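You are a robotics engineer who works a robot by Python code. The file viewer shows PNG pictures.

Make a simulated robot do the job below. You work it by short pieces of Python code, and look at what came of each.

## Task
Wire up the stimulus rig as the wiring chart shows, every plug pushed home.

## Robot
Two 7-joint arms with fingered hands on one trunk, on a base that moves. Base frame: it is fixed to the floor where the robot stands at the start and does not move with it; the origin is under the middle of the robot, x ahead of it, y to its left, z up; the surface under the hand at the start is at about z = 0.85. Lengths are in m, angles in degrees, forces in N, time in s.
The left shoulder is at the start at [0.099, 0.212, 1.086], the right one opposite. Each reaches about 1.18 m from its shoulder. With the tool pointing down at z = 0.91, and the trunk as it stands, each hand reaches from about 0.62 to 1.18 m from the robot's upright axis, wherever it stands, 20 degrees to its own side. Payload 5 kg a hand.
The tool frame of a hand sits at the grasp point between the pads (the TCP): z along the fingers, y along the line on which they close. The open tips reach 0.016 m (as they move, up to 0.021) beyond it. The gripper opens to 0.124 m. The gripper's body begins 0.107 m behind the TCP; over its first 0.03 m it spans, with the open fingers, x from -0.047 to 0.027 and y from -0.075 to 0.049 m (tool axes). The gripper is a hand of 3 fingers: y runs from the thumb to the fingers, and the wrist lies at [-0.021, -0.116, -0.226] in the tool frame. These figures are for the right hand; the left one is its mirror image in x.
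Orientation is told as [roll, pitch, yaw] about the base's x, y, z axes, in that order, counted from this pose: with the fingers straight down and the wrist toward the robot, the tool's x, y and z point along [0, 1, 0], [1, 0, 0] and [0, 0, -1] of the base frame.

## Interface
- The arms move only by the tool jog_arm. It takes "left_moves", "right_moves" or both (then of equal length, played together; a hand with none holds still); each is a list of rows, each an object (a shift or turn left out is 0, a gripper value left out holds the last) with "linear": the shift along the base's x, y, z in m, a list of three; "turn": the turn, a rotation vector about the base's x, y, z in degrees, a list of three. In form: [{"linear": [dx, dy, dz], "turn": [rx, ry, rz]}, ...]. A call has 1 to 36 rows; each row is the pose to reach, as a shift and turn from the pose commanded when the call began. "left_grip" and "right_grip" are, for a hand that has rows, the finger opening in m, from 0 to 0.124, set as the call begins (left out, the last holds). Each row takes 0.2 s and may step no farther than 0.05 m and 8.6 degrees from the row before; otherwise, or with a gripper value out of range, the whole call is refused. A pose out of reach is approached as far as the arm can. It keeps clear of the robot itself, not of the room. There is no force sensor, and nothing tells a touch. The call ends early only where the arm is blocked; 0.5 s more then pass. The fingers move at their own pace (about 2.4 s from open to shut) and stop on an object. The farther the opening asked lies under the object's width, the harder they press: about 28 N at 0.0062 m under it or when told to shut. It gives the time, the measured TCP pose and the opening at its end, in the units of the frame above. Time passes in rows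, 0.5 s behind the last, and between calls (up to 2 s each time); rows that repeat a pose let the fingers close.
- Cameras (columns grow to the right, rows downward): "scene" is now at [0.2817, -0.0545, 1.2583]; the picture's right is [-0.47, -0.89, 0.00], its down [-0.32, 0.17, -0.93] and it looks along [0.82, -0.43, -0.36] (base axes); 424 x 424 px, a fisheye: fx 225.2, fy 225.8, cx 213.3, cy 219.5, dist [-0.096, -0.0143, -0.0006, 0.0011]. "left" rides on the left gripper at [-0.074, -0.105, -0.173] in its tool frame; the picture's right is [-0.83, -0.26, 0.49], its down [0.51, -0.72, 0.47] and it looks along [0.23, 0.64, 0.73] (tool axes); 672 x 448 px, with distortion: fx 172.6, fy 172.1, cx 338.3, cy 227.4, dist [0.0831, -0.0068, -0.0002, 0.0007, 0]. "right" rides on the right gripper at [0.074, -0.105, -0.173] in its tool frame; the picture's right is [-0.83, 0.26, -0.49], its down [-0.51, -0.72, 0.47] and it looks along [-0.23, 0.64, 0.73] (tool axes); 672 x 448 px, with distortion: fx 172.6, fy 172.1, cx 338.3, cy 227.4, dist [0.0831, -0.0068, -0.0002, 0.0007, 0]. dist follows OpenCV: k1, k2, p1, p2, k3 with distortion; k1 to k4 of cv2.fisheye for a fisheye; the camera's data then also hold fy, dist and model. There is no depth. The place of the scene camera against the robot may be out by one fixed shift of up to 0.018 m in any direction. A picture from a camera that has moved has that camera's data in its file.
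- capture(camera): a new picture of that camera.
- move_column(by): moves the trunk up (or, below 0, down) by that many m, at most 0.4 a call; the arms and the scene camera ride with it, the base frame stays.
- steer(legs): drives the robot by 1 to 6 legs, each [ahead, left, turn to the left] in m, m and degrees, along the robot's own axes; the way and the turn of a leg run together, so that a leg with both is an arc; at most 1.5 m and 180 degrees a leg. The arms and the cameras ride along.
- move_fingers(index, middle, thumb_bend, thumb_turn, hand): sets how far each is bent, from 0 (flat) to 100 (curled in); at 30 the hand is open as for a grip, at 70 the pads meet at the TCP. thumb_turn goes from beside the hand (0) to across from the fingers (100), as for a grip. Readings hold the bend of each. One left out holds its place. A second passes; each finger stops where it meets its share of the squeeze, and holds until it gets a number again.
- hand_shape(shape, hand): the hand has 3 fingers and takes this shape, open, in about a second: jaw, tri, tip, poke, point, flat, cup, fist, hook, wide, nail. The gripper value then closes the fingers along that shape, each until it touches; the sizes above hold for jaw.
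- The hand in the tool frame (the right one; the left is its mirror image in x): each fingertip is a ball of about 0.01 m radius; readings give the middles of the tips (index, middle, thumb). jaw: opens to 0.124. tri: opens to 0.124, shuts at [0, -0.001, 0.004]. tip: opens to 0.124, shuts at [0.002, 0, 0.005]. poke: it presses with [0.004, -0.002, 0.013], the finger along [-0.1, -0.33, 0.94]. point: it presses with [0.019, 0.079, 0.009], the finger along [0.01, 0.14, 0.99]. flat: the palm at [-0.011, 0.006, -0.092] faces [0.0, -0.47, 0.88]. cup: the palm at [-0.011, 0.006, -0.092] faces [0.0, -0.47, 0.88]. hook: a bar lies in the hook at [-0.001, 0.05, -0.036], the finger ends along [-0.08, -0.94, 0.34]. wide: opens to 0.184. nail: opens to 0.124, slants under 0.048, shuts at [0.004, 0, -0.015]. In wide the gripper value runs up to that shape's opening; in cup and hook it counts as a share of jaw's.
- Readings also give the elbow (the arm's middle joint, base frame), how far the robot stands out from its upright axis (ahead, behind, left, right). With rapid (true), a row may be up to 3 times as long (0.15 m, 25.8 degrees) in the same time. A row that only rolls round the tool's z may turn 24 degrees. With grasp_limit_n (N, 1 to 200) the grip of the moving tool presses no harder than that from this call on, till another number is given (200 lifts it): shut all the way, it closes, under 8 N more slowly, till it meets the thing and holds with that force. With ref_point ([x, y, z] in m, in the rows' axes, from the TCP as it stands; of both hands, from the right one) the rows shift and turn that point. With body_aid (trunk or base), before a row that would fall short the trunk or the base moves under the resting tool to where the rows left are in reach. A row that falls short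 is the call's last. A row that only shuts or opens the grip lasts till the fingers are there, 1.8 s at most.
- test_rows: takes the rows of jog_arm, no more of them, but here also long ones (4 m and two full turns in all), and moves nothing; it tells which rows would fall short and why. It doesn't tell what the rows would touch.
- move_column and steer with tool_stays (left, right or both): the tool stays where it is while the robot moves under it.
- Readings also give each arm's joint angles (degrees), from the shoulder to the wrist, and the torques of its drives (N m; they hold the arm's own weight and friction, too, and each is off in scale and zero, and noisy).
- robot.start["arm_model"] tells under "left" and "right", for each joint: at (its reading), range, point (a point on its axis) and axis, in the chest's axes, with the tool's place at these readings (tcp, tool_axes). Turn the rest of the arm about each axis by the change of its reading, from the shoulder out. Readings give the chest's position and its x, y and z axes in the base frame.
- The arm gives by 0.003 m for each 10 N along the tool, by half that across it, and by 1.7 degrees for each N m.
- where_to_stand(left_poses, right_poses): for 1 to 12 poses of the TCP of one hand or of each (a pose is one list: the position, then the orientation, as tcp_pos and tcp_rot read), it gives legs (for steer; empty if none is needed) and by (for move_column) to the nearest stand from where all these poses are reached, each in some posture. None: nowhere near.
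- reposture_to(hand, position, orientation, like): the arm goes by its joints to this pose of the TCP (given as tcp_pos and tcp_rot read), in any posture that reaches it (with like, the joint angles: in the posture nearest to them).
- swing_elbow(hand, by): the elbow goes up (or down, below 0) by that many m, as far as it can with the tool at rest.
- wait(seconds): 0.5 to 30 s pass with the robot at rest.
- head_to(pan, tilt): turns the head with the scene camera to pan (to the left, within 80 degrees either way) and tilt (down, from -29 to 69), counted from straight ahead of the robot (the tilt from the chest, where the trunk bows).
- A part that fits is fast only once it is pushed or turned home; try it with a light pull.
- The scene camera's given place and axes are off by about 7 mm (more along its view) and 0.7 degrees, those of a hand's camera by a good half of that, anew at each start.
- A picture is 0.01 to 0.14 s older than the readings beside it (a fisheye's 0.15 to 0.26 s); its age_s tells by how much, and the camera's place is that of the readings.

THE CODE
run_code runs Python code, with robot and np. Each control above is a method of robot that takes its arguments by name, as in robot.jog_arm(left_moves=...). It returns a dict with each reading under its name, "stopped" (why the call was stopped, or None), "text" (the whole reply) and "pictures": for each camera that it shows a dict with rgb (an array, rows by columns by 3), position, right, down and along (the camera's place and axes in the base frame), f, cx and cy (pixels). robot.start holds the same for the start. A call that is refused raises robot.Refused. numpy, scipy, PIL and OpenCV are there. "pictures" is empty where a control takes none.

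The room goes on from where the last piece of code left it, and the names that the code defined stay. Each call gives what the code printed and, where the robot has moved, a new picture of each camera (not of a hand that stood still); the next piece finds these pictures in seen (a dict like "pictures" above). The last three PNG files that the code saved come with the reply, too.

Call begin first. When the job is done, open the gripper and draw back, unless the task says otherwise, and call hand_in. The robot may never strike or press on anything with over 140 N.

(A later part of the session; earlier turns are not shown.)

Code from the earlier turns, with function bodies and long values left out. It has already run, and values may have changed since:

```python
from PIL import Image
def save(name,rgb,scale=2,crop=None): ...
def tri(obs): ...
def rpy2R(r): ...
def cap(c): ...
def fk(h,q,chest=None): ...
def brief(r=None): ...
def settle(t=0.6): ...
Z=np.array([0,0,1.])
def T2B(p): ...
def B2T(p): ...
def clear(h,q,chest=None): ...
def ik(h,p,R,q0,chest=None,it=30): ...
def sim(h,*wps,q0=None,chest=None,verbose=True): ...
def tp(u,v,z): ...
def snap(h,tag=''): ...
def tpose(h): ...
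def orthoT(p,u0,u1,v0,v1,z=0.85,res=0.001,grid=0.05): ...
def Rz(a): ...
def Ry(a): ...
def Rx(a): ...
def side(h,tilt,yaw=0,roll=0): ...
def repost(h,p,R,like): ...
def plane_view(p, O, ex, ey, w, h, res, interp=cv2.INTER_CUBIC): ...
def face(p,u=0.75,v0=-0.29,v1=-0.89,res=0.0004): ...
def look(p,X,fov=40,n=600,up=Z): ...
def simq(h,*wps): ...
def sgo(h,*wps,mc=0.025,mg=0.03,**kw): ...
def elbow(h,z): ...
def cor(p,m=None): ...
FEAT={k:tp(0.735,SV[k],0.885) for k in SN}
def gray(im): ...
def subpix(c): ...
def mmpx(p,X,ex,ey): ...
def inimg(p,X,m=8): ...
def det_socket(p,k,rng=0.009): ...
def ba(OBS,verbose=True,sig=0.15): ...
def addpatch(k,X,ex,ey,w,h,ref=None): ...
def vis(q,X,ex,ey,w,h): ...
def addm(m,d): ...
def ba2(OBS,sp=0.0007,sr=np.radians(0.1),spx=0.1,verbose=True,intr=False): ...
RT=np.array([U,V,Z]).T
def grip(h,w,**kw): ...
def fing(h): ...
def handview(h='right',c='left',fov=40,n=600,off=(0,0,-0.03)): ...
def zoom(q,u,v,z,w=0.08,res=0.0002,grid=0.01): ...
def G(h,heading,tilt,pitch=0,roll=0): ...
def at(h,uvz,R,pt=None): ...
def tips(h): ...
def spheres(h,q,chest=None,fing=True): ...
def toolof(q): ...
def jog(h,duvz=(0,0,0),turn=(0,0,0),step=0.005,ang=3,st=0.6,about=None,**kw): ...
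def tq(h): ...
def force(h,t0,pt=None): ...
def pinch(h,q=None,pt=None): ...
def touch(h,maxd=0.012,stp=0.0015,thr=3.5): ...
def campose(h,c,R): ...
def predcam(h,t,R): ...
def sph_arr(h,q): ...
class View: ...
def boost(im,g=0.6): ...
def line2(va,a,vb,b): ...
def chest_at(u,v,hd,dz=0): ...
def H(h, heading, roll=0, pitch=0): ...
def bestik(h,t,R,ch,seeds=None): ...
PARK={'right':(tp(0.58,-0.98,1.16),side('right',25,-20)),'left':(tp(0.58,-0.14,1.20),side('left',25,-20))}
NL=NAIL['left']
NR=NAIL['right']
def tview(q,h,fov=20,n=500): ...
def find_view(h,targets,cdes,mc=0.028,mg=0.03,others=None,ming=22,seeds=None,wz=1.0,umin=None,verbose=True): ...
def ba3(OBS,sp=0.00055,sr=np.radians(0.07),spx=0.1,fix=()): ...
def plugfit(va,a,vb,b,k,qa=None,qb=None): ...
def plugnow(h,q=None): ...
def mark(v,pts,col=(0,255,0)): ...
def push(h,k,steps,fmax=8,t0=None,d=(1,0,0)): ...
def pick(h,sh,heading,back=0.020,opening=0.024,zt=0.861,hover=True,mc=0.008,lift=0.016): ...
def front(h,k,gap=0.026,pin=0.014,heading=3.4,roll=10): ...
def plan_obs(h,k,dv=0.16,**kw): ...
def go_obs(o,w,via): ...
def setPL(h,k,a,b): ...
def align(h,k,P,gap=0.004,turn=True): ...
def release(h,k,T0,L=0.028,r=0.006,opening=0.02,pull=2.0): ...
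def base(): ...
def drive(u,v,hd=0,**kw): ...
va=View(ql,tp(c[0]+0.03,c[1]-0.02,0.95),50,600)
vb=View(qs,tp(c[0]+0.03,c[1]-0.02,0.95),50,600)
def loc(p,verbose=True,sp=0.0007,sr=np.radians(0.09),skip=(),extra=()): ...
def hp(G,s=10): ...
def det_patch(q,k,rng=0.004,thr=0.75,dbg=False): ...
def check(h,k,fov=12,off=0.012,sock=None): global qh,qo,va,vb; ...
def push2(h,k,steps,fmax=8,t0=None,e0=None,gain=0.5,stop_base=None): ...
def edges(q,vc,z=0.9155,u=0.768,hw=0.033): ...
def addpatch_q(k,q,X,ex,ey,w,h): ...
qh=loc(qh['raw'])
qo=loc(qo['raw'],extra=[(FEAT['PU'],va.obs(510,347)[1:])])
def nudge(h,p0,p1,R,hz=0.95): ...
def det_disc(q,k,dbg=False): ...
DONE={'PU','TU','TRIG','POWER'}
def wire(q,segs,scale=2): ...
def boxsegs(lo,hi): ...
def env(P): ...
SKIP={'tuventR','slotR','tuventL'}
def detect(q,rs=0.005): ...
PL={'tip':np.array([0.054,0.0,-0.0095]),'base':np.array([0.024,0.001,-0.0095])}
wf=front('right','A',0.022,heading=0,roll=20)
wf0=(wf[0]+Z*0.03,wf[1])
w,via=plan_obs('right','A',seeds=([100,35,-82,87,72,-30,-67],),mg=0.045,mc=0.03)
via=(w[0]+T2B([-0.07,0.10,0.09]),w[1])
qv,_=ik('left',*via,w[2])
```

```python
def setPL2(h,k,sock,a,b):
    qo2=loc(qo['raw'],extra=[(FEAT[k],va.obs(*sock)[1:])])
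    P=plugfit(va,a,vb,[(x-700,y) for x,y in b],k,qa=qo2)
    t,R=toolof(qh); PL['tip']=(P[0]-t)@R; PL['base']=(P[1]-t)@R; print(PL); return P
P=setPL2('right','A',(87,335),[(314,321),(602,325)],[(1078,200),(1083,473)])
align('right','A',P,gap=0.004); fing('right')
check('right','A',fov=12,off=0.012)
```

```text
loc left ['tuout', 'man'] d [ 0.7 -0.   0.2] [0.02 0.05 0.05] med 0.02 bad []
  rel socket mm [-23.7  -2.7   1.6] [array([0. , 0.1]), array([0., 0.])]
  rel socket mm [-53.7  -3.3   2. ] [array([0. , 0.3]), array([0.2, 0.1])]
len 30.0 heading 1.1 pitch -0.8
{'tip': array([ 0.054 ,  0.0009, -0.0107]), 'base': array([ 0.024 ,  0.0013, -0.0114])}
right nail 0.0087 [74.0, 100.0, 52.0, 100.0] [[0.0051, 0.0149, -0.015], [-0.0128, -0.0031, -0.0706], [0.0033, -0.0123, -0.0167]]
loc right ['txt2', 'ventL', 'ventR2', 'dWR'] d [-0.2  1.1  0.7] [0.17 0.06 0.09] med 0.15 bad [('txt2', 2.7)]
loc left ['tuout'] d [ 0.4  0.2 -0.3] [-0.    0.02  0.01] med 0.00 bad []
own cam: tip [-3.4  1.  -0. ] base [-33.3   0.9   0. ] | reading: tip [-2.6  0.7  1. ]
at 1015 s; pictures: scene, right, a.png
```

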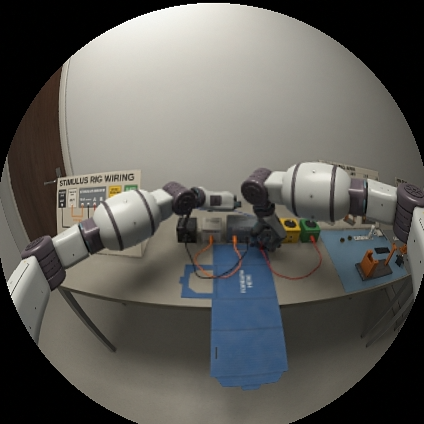

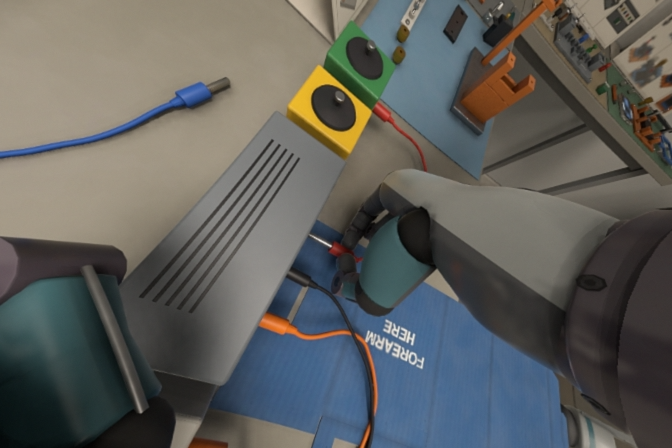

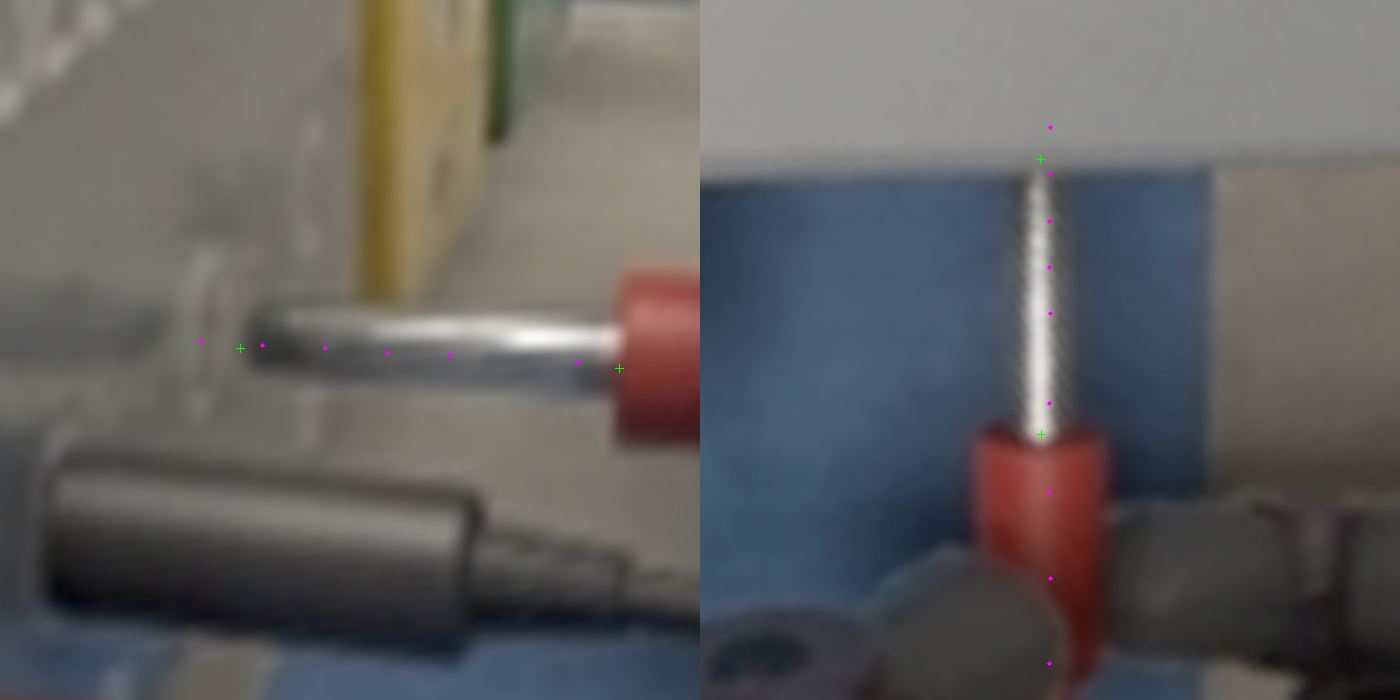

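```python
SKIP|={'txt2','txt1'}
jog('right',(0,-0.0007,0))
T0=push2('right','A',[0.002]*10,fmax=3.2,gain=0.4,stop_base=-0.017); fing('right')
check('right','A',fov=12,off=0.012)
```

```text
tip [-1.9  0.   0.1] base [-31.9  -0.1   0.2] 3 F [ 0.2 -0.2 -0.5] w 0.0082
  tip [0.7 0.  0.1] base [-29.3  -0.1   0.2] 3 F [ 0.4 -0.1  0.1] w 0.0082
  tip [ 2.4 -0.1  0.2] base [-27.6  -0.2   0.4] 2 F [-0.7 -1.2 -0.7] w 0.0082
  tip [ 4.5 -0.2 -0. ] base [-25.5  -0.3   0.1] 3 F [ 0.3 -0.6 -0.1] w 0.0082
  tip [6.3 0.2 0.6] base [-23.7   0.2   0.7] 2 F [-0.2 -0.2 -0.5] w 0.0082
  tip [ 8.6 -0.2 -0.2] base [-21.4  -0.2  -0.1] 1 F [ 0.8  0.1 -0.9] w 0.0082
  tip [10.3  1.2  0.6] base [-19.6   1.1   0.6] 2 F [-1.5 -0.8 -1. ] w 0.0082
  tip [11.5  0.  -0. ] base [-18.5   0.    0.1] 2 F [-2.8 -1.2 -1.4] w 0.0082
right nail 0.0082 [74.0, 100.0, 52.0, 100.0] [[0.005, 0.0161, -0.0147], [-0.0128, -0.0031, -0.0706], [0.0025, -0.0119, -0.0175]]
loc right ['ventR2'] d [-0.1 -0.3 -0.1] [ 0.01 -0.01  0.  ] med 0.00 bad []
loc left ['tuout'] d [ 0.4  0.2 -0.3] [-0.    0.02  0.01] med 0.00 bad []
own cam: tip [11.7 -0.7 -1.4] base [-18.3  -0.8  -1.2] | reading: tip [12.2 -1.7  0.6]
at 1025 s; pictures: scene, right, a.png
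```

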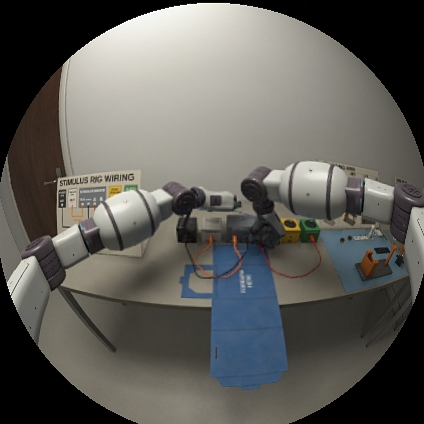

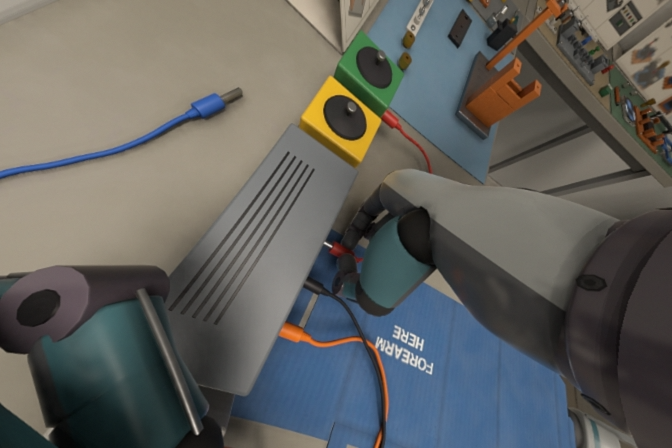

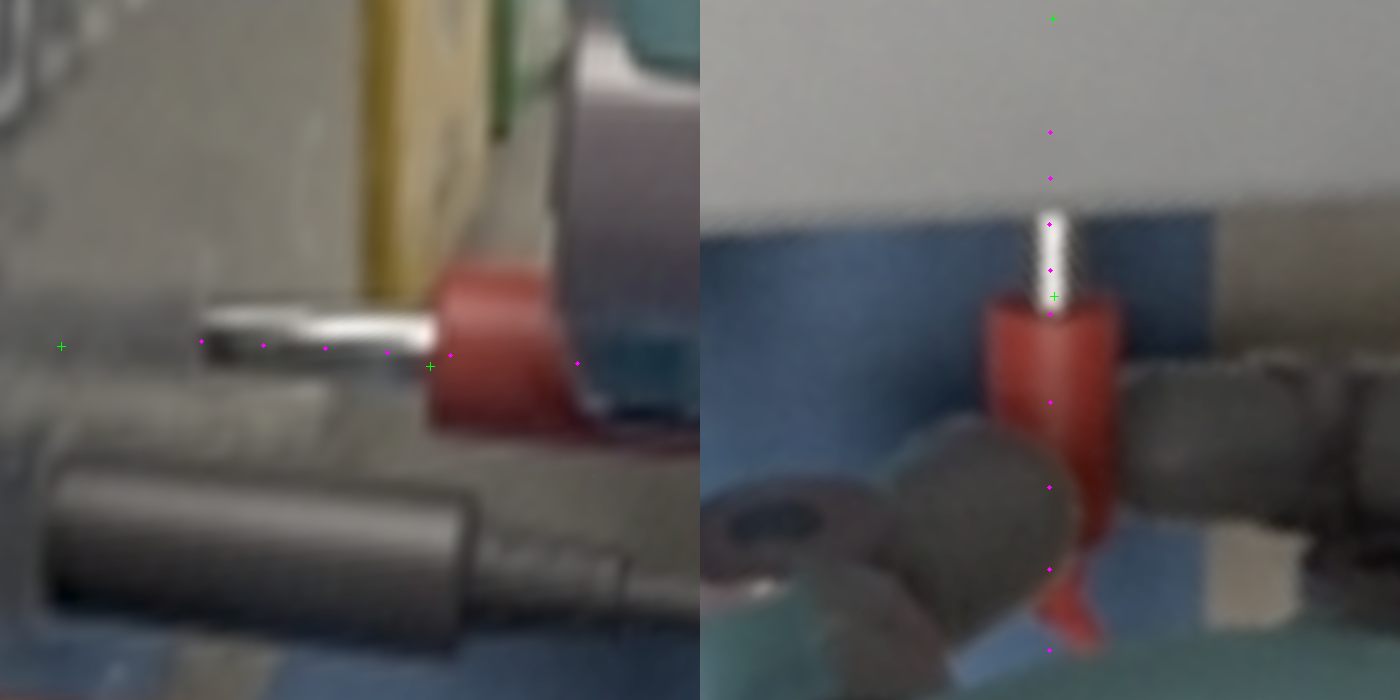

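```python
grip('right',0,grasp_limit_n=19); fing('right'); print(force('right',T0).round(1))
push2('right','A',[0.002]*7,fmax=13,t0=T0,gain=0.15,stop_base=-0.006); fing('right')
push2('right','A',[0.0015]*10,fmax=14.5,t0=T0,gain=0.15,stop_base=0.0035); fing('right')
check('right','A',fov=12,off=0.012)
```

```text
right nail 0.008 [74.0, 100.0, 52.0, 100.0] [[0.005, 0.0161, -0.0147], [-0.0128, -0.0031, -0.0706], [0.0038, -0.0108, -0.0164]]
[-3.5 -0.6  0.4]
  tip [13.6  0.2  0.2] base [-16.4   0.2   0.4] 2 F [-3.3 -1.2 -0.1] w 0.008
  tip [15.   0.8  0.3] base [-15.    0.7   0.4] 2 F [-2.4 -1.3 -0.9] w 0.008
  tip [17.3  0.5  0.4] base [-12.7   0.5   0.5] 2 F [-2.4 -1.5 -0.4] w 0.008
  tip [18.2  0.3  0.2] base [-11.7   0.3   0.3] 2 F [-7.1 -0.7  0.7] w 0.0078
  tip [18.8 -0.2 -0.1] base [-11.2  -0.2   0. ] 1 F [-10.7   0.1   1.5] w 0.0078
  tip [20.7  0.6  0.5] base [-9.3  0.6  0.6] 2 F [-12.2  -0.9   0.8] w 0.0078
  tip [21.9  0.7  0.5] base [-8.1  0.7  0.6] 2 F [-13.3  -1.2   0.1] w 0.0078
right nail 0.0078 [74.0, 100.0, 52.0, 100.0] [[0.0057, 0.0159, -0.0146], [-0.0128, -0.0031, -0.0706], [0.0018, -0.0111, -0.0171]]
  tip [25.2 -0.1  0.1] base [-4.8 -0.1  0.2] 2 F [-10.1  -0.3   0.6] w 0.0078
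  tip [26.8  0.7  1.2] base [-3.1  0.7  1.3] 2 F [-9.7 -0.9  0.6] w 0.0078
  tip [28.6  0.1  0.6] base [-1.4  0.   0.7] 2 F [-10.    0.6   0.6] w 0.0078
  tip [29.3  0.4  0.4] base [-0.7  0.4  0.5] 2 F [-10.1   0.3   2.5] w 0.0078
  tip [30.6  0.6  0.6] base [0.6 0.5 0.6] 2 F [-11.    0.1   1.7] w 0.0078
  tip [32.2 -0.1 -0. ] base [ 2.2 -0.2  0. ] 1 F [-10.7   0.2   1.4] w 0.0079
  tip [32.5 -0.2  0. ] base [ 2.5 -0.2  0.1] 1 F [-13.8   0.    2.4] w 0.0079
  tip [33.1  0.5  0.8] base [3.1 0.5 0.8] 2 F [-15.6  -0.3   1.7] w 0.0079
right nail 0.0079 [74.0, 100.0, 52.0, 100.0] [[0.0057, 0.0159, -0.0146], [-0.0128, -0.0031, -0.0706], [0.0029, -0.0114, -0.0173]]
loc right ['ventR2', 'dWR'] d [-0.9 -0.  -0.5] [ 0.   -0.01  0.04] med 0.05 bad []
loc left ['tuout'] d [-0.4 -0.5  0.2] [ 0.01 -0.02 -0.01] med 0.01 bad []
own cam: tip [33.1  0.5  0.8] base [3.1 0.5 0.8] | reading: tip [34.   0.3  0.3]
at 1043 s; pictures: scene, right, a.png
```

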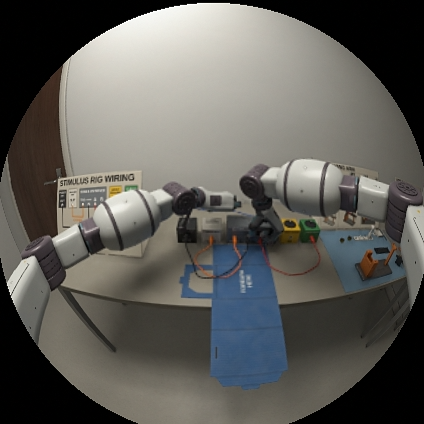

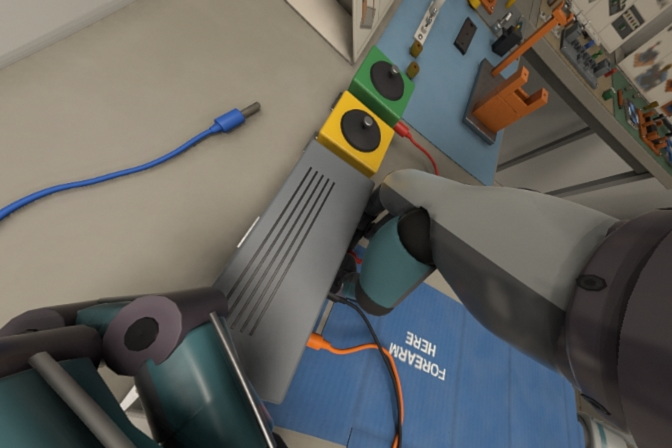

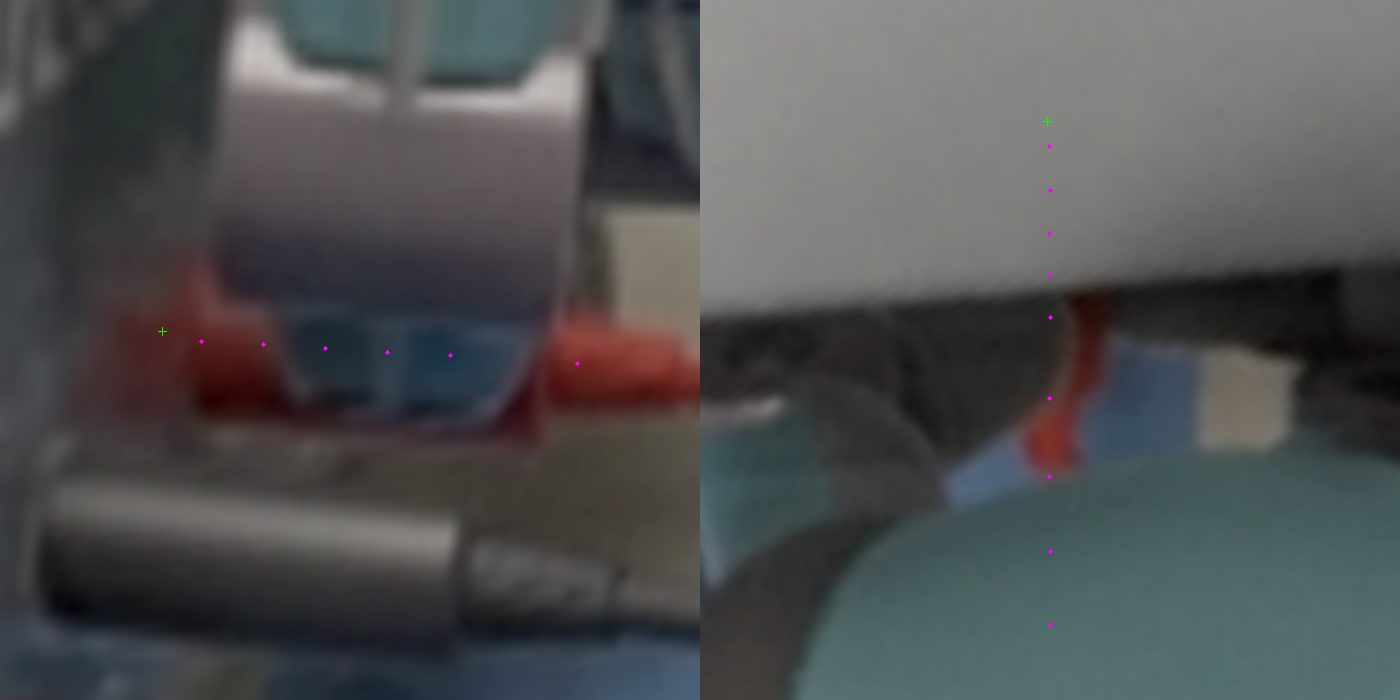

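```python
release('right','A',T0,L=0.028,r=0.007,opening=0.022)
DONE.add('A')
```

```text
[3.9 0.3 0.3] [-12.5   0.4   1.9]
[3.6 0.3 0.3] [-9.5  0.5  1.5]
[3.3 0.4 0.3] [-6.9 -0.8  2. ]
[ 2.7 -0.9  0.9] [-3.1 -0.8  1.7]
[ 2.6 -1.   1. ] [-0.3 -0.1  2.4]
[ 2.5 -0.3  0.3] [2.9 0.4 1.7]
right nail 0.0236 [72.0, 93.0, 50.0, 100.0] [[0.0045, 0.0211, -0.0154], [-0.0136, -0.0031, -0.0571], [0.0028, -0.0215, -0.0159]]
loc left ['tuout'] d [-0.2 -0.8  0. ] [ 0.02 -0.01 -0.02] med 0.01 bad []
at 1053 s; pictures: scene, right, a.png
```

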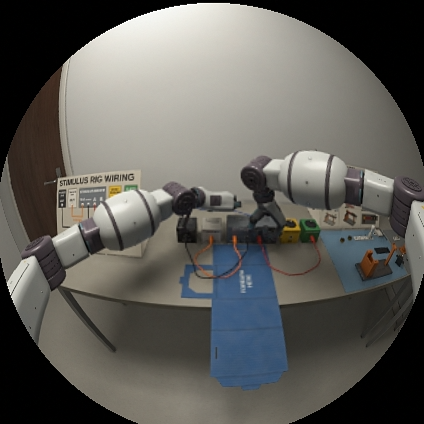

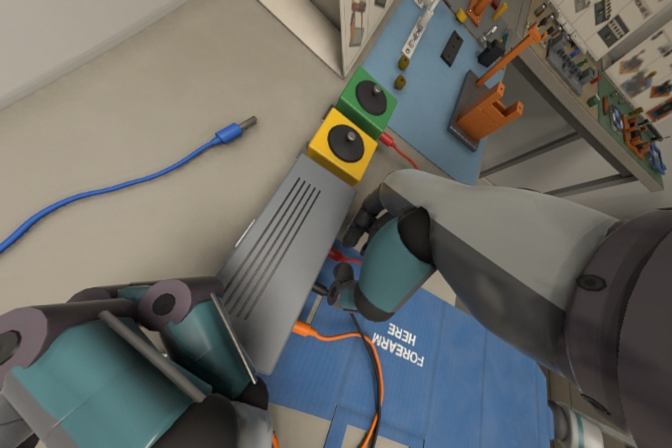

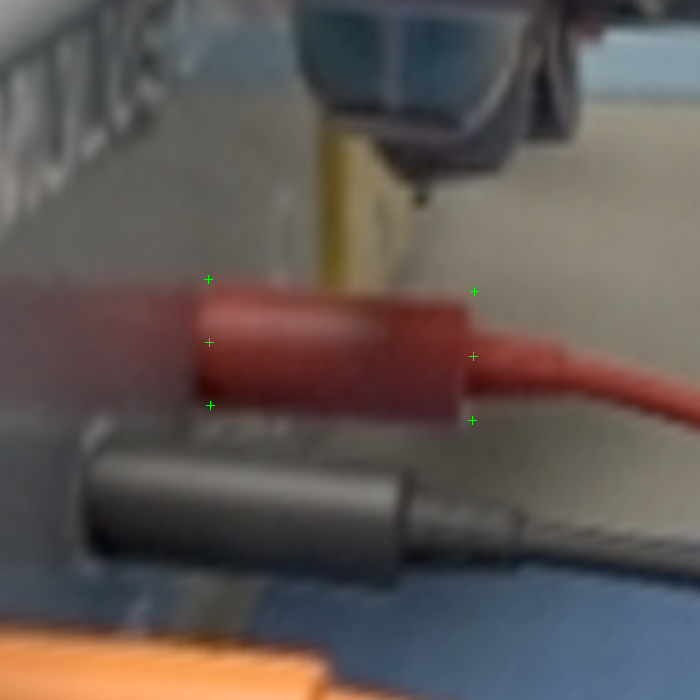

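```python
sgo('left',via,mc=0.02,mg=0.015,lin=0.012)
wl=(tp(0.55,-0.06,1.24),PARK['left'][1]); wl0=(tp(0.68,-0.30,1.2),PARK['left'][1])
sim('left',wl0,wl); sgo('left',wl0,wl); elbow('left',1.18)
w1=at('right',[0.68,-0.62,1.03],H('right',10,15),NR); w2=at('right',[0.60,-0.70,1.12],H('right',80,0),NR); wr=(tp(0.53,-0.78,1.24),RT@rpy2R([-25,0,70]))
sim('right',w1,w2,wr); sgo('right',w1,mc=-0.01,lin=0.015); 
q=loc(snap('right')); Image.fromarray(orthoT(q,0.45,1.05,-0.95,-0.2,0.857,0.0007)).save('a.png')
sgo('right',w2); elbow('right',1.18); sgo('right',wr); elbow('right',1.18); brief()
for (u_,v_) in [(0.02,-0.9),(0.02,-0.97),(-0.02,-0.9),(0.02,-0.8)]:
    ch=chest_at(u_,v_,0,0.005); wp=at('left',[0.916,-0.666,0.862],H('left',-103),NL)
    q_,e=ik('left',*wp,[89.5,44.9,-66.1,86.0,42.2,-67.0,51.4],ch); print((u_,v_),q_.round(),round(e,4),clear('left',q_,ch))
```

```text
left [ 0.7974 -0.3658  1.0426] [ 61.5  -5.3 -94.4] q [98.1, 42.8, -72.0, 96.6, 69.3, -25.1, -60.2] elz 1.1217 (0.114, 'knuckle', 'chart')
 sim err 0.0002 clear (0.121, 'knuckle', 'chart') gap (0.094, 'palm', 'fore') q [116.  45. -66. 102.  83. -70. -22.] elbow [0.33 0.05 1.24]
 sim err 0.0000 clear (0.229, 'knuckle', 'chart') gap (0.189, 'knuckle', 'fore') q [114.  74. -57. 111. 102. -74. -40.] elbow [0.15 0.21 1.24]
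left [ 0.5513 -0.0603  1.2406] [ 25.   -0.1 -70.2] q [114.4, 73.9, -58.0, 110.9, 102.5, -73.6, -40.4] elz 1.2428 (0.299, 'knuckle', 'chart')
 sim err 0.0000 clear (0.026, 'knuckle', 'boxes') gap (0.273, 'upper', 'upper') q [ 130.   39. -104.   94.   83.  -98.  134.] elbow [ 0.2  -0.95  1.31]
 sim err 0.0000 clear (0.127, 'knuckle', 'boxes') gap (0.273, 'upper', 'upper') q [ 140.   64. -105.  119.   67.  -76.   70.] elbow [ 0.02 -1.07  1.32]
 sim err 0.0000 clear (0.246, 'knuckle', 'boxes') gap (0.273, 'upper', 'upper') q [149.  80. -97. 116. 107. -66. -38.] elbow [-0.11 -1.1   1.3 ]
right [ 0.6757 -0.6173  1.0152] [ -0.   15.4 -80.2] q [129.7, 38.5, -104.3, 93.4, 83.8, -98.3, 134.4] elz 1.3091 (0.116, 'knuckle', 'boxes')
loc right ['ventL', 'ventR2'] d [-0.4  0.2  0.3] [-0.01 -0.02 -0.02] med 0.03 bad []
right [ 0.5994 -0.7025  1.1055] [-0.3 -0.3 -9.6] q [139.0, 63.7, -103.4, 119.7, 66.4, -76.3, 69.7] elz 1.3179 (0.231, 'knuckle', 'boxes')
right [ 0.5299 -0.779   1.2393] [-24.9  -0.1  70.1] q [104.4, 76.4, -46.6, 116.3, 100.4, -75.3, -35.7] elz 1.2321 (0.355, 'knuckle', 'stuff')
t 1079.6 base [-0.1825, -0.4057, -8.7] chest [-0.1272, -0.4149, 1.2458] bow 27.1 trunk [-0.43, 0.134] out [0.701, 0.26, 0.739, 0.75]
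  left [0.5331, -0.1523, 1.2407] [25.0, -0.2, -79.9] w 0.0253 nail q [95.1, 67.7, -33.1, 110.9, 96.3, -82.9, -38.8] el [0.1779, 0.1917, 1.1863]
  right [0.391, -0.8572, 1.2394] [-24.9, -0.1, 60.4] w 0.0236 nail q [89.7, 70.4, -26.8, 116.2, 96.0, -83.4, -34.4] el [-0.0372, -1.0918, 1.1835]
(0.02, -0.9) [ 90.  43. -68.  83.  54. -57.  28.] 0.0 (0.018, 'knuckle', 'boxes')
(0.02, -0.97) [ 90.  48. -67.  81.  60. -54.  21.] 0.0 (0.018, 'knuckle', 'boxes')
(-0.02, -0.9) [ 92.  39. -68.  74.  57. -55.  23.] 0.0 (0.018, 'knuckle', 'boxes')
(0.02, -0.8) [ 91.  36. -69.  83.  48. -61.  35.] 0.0 (0.018, 'knuckle', 'boxes')
at 1080 s; pictures: scene, right, left, a.png
```

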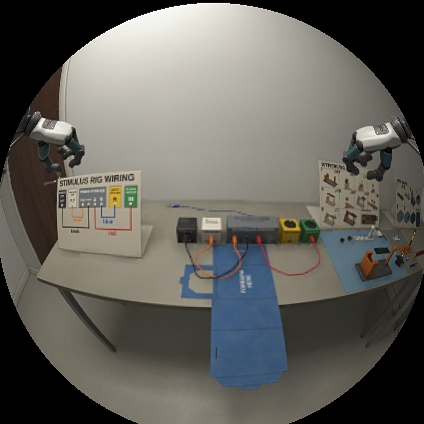

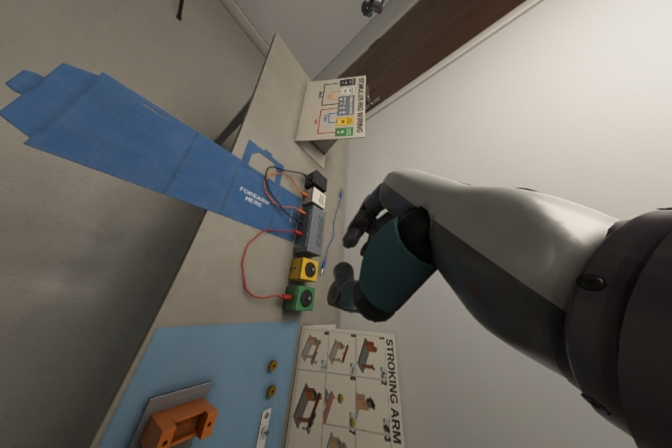

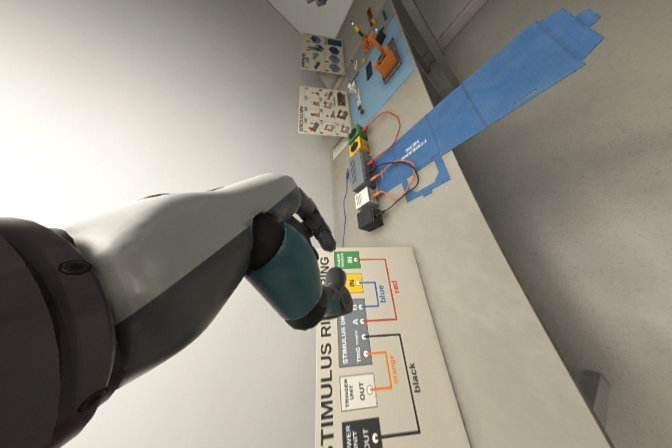

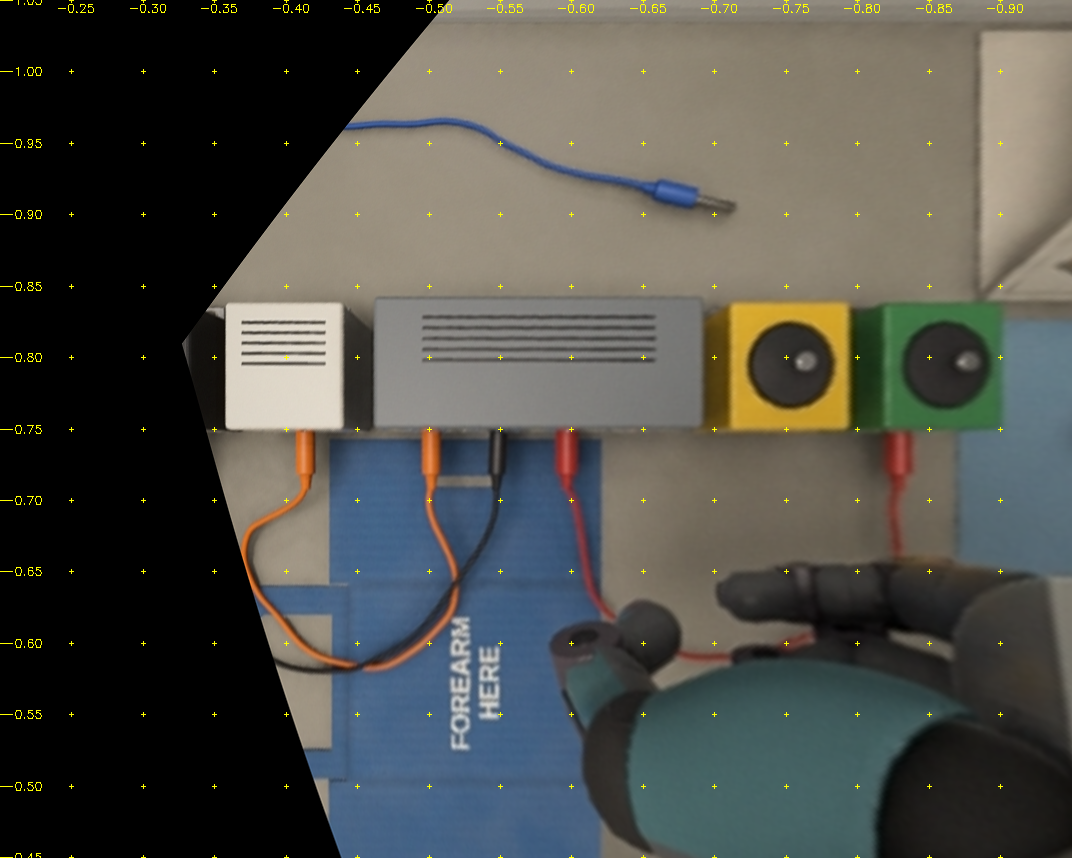

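```python
drive(0.0,-0.90); brief()
w1=at('left',[0.85,-0.62,1.08],H('left',-103,-10),NL); w2=at('left',[0.92,-0.645,0.955],H('left',-102),NL)
sim('left',w1,w2); sgo('left',w1,w2,lin=0.025)
q=loc(snap('left')); Image.fromarray(boost(zoom(q,0.912,-0.685,0.857,w=0.12,res=0.0002),0.8)).save('a.png')
```

```text
base [ 0.    -0.893  1.1  ] (array([ 0.6624, -0.5268,  1.2427]), array([ 25. ,  -0.2, -70.3])) (array([ 0.6406, -1.2435,  1.2394]), array([-24.9,   0. ,  70. ]))
t 1085.0 base [-0.1503, -0.88, -8.6] chest [-0.0961, -0.8912, 1.2462] bow 27.1 trunk [-0.431, 0.133] out [0.701, 0.26, 0.739, 0.75]
  left [0.5642, -0.6309, 1.2427] [25.0, -0.2, -80.0] w 0.0253 nail q [95.1, 67.7, -33.1, 110.9, 96.3, -82.9, -38.8] el [0.2125, -0.2832, 1.1894]
  right [0.4219, -1.3337, 1.2394] [-24.9, 0.0, 60.3] w 0.0236 nail q [89.7, 70.4, -26.8, 116.2, 96.0, -83.4, -34.4] el [-0.0081, -1.569, 1.1828]
 sim err 0.0000 clear (0.132, 'knuckle', 'wall') gap (0.273, 'upper', 'upper') q [ 88.  48. -45.  99.  54. -71.  24.] elbow [ 0.31 -0.39  1.1 ]
 sim err 0.0000 clear (0.057, 'knuckle', 'wall') gap (0.273, 'upper', 'upper') q [ 89.  37. -51.  80.  52. -70.  19.] elbow [ 0.35 -0.47  1.07]
left [ 0.9202 -0.642   0.9381] [  0.   -0.1 -12.1] q [88.1, 37.3, -49.8, 80.4, 51.4, -70.1, 18.5] elz 1.0599 (0.058, 'knuckle', 'wall')
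loc left ['dWR'] d [-0.9  0.1  0.8] [ 0.01 -0.05  0.02] med 0.01 bad []
at 1090 s; pictures: scene, right, left, a.png
```

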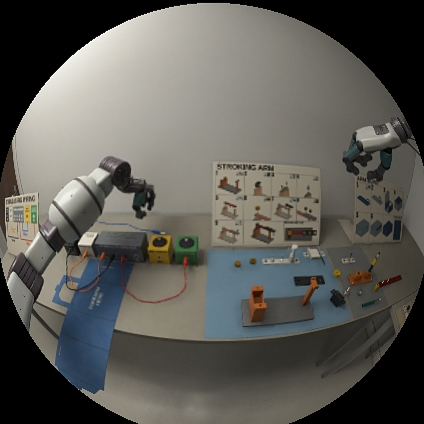

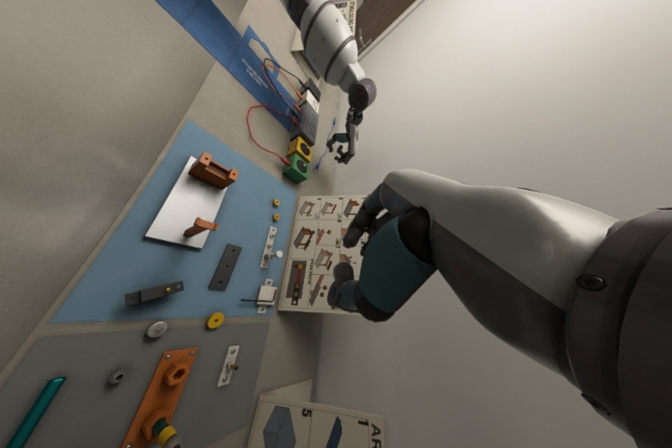

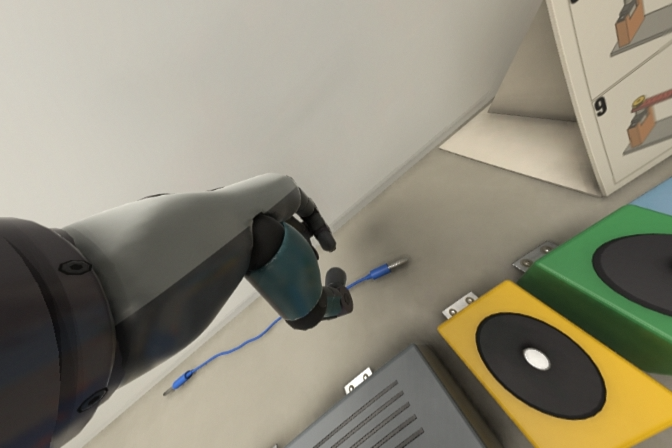

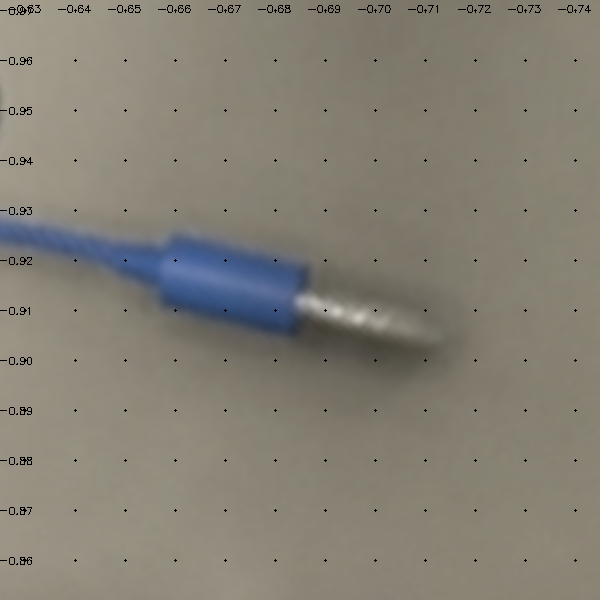

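```python
pick('left',(0.9118,-0.6855),-102,back=0.0195,opening=0.025,hover=True)
```

```text
left [ 0.9176 -0.6618  0.8811] [  0.1  -0.1 -12. ] q [85.0, 36.0, -51.8, 79.6, 48.7, -65.9, 20.3] elz 1.0381 (0.02, 'knuckle', 'boxes')
loc left ['dWR'] d [-0.4  0.1  0.3] [ 0.   -0.02  0.01] med 0.00 bad []
loc left ['dWR'] d [-0.8  0.6  0.2] [-0.01 -0.02  0.02] med 0.01 bad []
   [ 0.9151 -0.6692  0.8629] [-0.2 -0.3  0.1]
   [ 0.9145 -0.6674  0.863 ] [-0.2 -0.  -0.2]
   [ 0.914  -0.6682  0.8611] [ 1.  -0.1  1.3]
   [ 0.9142 -0.6683  0.8607] [ 1.  -0.2  3.1]
   [ 0.9152 -0.6666  0.8608] [ 1.1 -1.3  4.8]
loc: none
down True [ 0.9142 -0.6666  0.8606] want [ 0.9159 -0.6664]
left nail 0.0096 [74.0, 99.0, 50.0, 100.0] [[-0.0067, 0.0135, -0.0158], [0.0122, -0.0039, -0.0686], [-0.0028, -0.0176, -0.0172]]
left nail 0.0085 [74.0, 99.0, 50.0, 100.0] [[-0.0067, 0.0135, -0.0158], [0.0122, -0.0039, -0.0686], [-0.0028, -0.0176, -0.0172]]
left nail 0.007 [74.0, 100.0, 50.0, 100.0] [[-0.0052, 0.0121, -0.0142], [0.0126, -0.0035, -0.0713], [-0.0036, -0.0156, -0.0175]]
at 1105 s; pictures: scene, left, a.png
```

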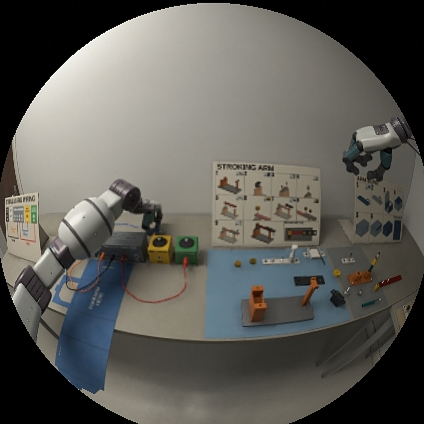

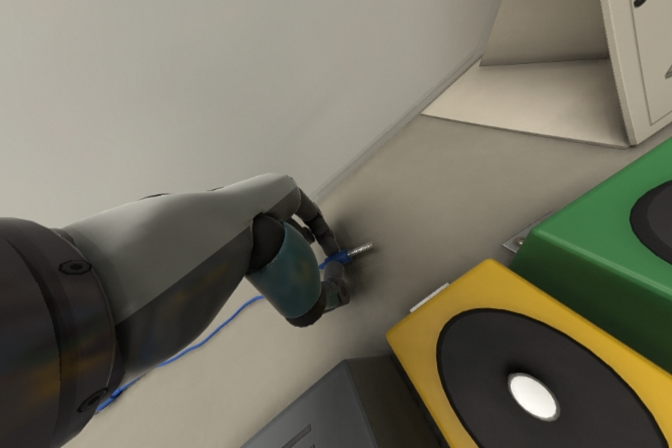

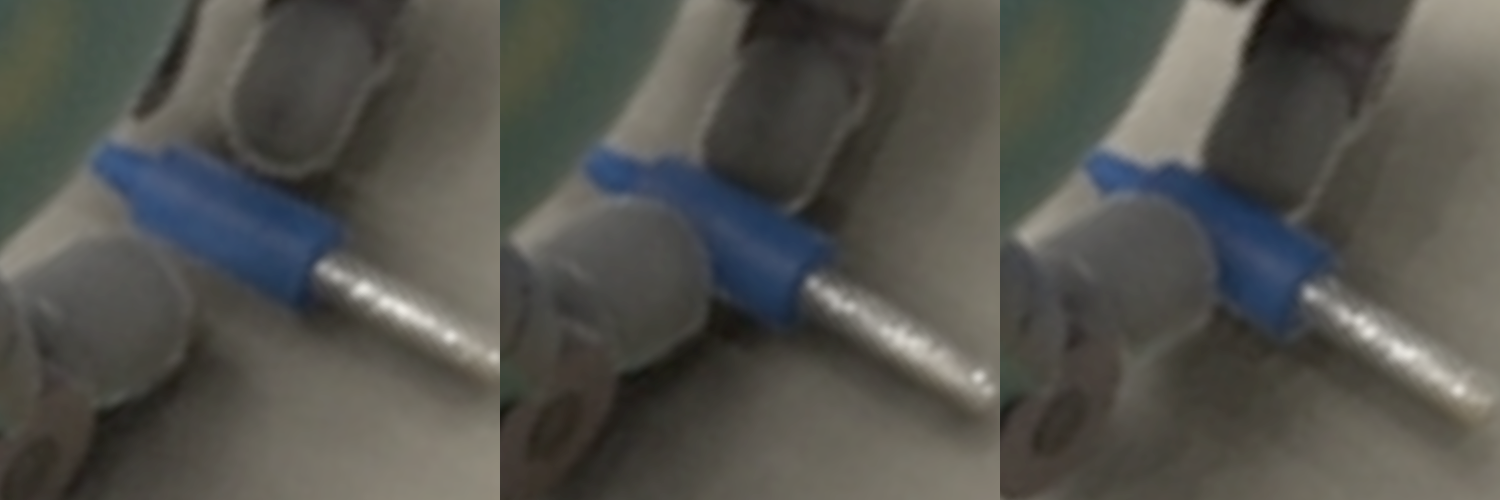

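```python
PL={'tip':np.array([-0.0537,-0.0055,-0.010]),'base':np.array([-0.0238,-0.003,-0.0097])}
w1=at('left',[0.92,-0.65,1.0],H('left',-100),NL)
w2=at('left',[0.925,-0.62,1.15],H('left',-92,-12),NL)
w3=at('left',[0.925,-0.60,1.30],H('left',-85,-22),NL)
w4=at('left',[0.90,-0.60,1.42],H('left',-80,-28),NL)
sim('left',w1,w2,w3,w4)
sgo('left',w1,w2,w3,w4,mc=0.0,lin=0.012,ang=3); settle(1.5); fing('left')
q=cor(snap('left')); ps=cap('scene'); save('a.png',ps['rgb'],3,crop=(0,30,300,330))
```

```text
sim err 0.0000 clear (0.025, 'knuckle', 'boxes') gap (0.273, 'upper', 'upper') q [ 91.  37. -49.  81.  51. -74.  21.] elbow [ 0.36 -0.48  1.08]
 sim err 0.0000 clear (0.061, 'knuckle', 'wall') gap (0.273, 'upper', 'upper') q [ 97.  40. -46.  88.  45. -77.  30.] elbow [ 0.36 -0.45  1.13]
 sim err 0.0000 clear (0.066, 'knuckle', 'wall') gap (0.273, 'upper', 'upper') q [106.  39. -44.  89.  40. -81.  34.] elbow [ 0.37 -0.46  1.18]
 sim err 0.0000 clear (0.078, 'knuckle', 'wall') gap (0.273, 'upper', 'upper') q [114.  38. -43.  89.  36. -87.  37.] elbow [ 0.38 -0.47  1.24]
left [ 0.905  -0.5959  1.4067] [ -0.1 -27.7  10.4] q [113.8, 37.6, -42.9, 89.3, 35.5, -87.8, 37.0] elz 1.2412 (0.101, 'knuckle', 'wall')
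left nail 0.007 [75.0, 100.0, 50.0, 100.0] [[-0.0056, 0.0106, -0.0153], [0.0126, -0.0035, -0.0713], [-0.0046, -0.0155, -0.0156]]
at 1118 s; pictures: scene, left, a.png
```

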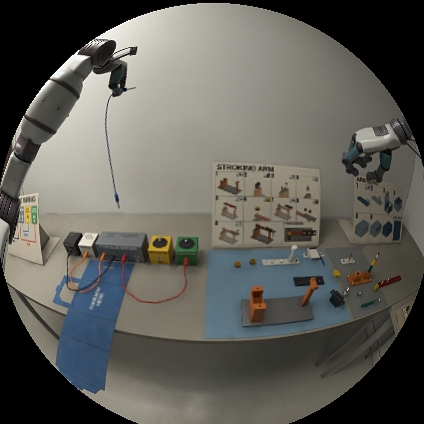

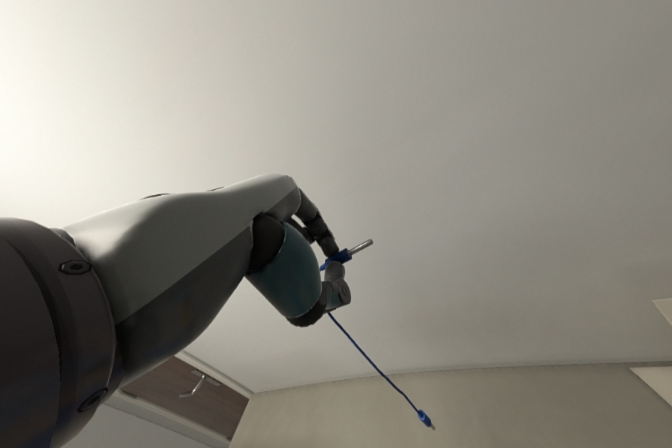

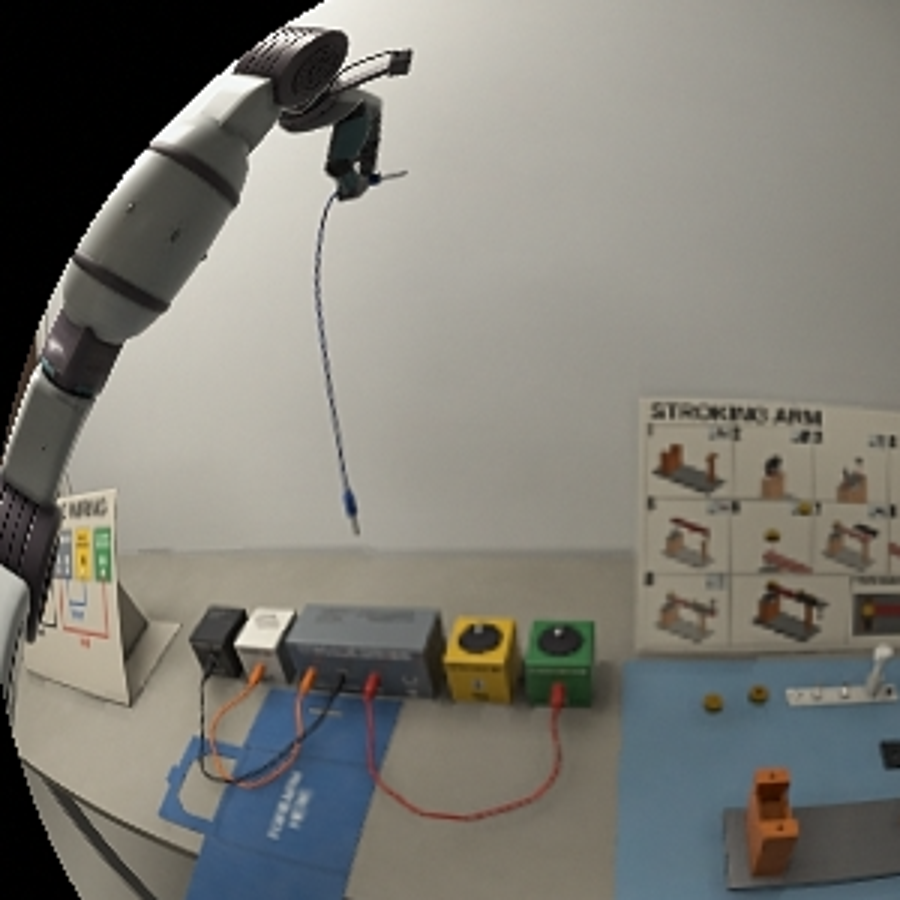

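```python
X,e=tri([(ps,357/3,534/3+30),(q,434,429)]); print(B2T(X),e,pinch('left'))
drive(-0.10,-0.89); settle(0.5); fing('left')
w1=at('left',[0.575,-0.79,1.41],H('left',-80,-22),NL)
w2=at('left',[0.568,-0.795,1.29],H('left',-80,-15),NL)
sim('left',w1,w2)
sgo('left',w1,lin=0.012,ang=3); settle(1.5)
sgo('left',w2,lin=0.01,ang=3); settle(1.0); fing('left')
q=cor(snap('left')); ps=cap('scene'); save('a.png',ps['rgb'],3,crop=(0,80,300,330))
Image.fromarray(orthoT(q,0.42,0.8,-0.95,-0.5,0.853,0.0006)).save('b.png')
```

```text
[ 0.8912 -0.5363  0.9921] [array([ 1.5, -0.1]), array([-2.6,  1.6])] [ 0.8987 -0.601   1.4203]
base [-0.098 -0.894  1.   ] (array([ 0.8068, -0.5902,  1.4072]), array([ -0.2, -27.6,  10.5])) (array([ 0.5436, -1.2397,  1.2394]), array([-24.9,  -0.1,  70.1]))
left nail 0.0065 [75.0, 100.0, 50.0, 100.0] [[-0.0058, 0.0127, -0.0151], [0.0126, -0.0035, -0.0713], [-0.0031, -0.016, -0.0163]]
 sim err 0.0001 clear (0.228, 'knuckle', 'wall') gap (0.273, 'upper', 'upper') q [ 128.   36.  -57.  117.   53. -113.   69.] elbow [ 0.29 -0.47  1.33]
 sim err 0.0000 clear (0.335, 'upper', 'sheet') gap (0.273, 'upper', 'upper') q [ 119.   38.  -60.  124.   52. -112.   75.] elbow [ 0.29 -0.46  1.27]
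left [ 0.5798 -0.7841  1.3959] [ -0.2 -21.8   9.9] q [129.6, 36.7, -59.8, 117.6, 54.2, -111.1, 70.5] elz 1.3454 (0.361, 'upper', 'sheet')
left [ 0.5712 -0.7907  1.2738] [  0.  -15.3  10.1] q [130.1, 41.5, -72.9, 123.8, 58.8, -103.7, 81.2] elz 1.3319 (0.357, 'upper', 'sheet')
left nail 0.0059 [74.0, 100.0, 50.0, 100.0] [[-0.0057, 0.0123, -0.0142], [0.0126, -0.0035, -0.0713], [-0.0031, -0.016, -0.0163]]
at 1135 s; pictures: scene, right, left, a.png, b.png
```

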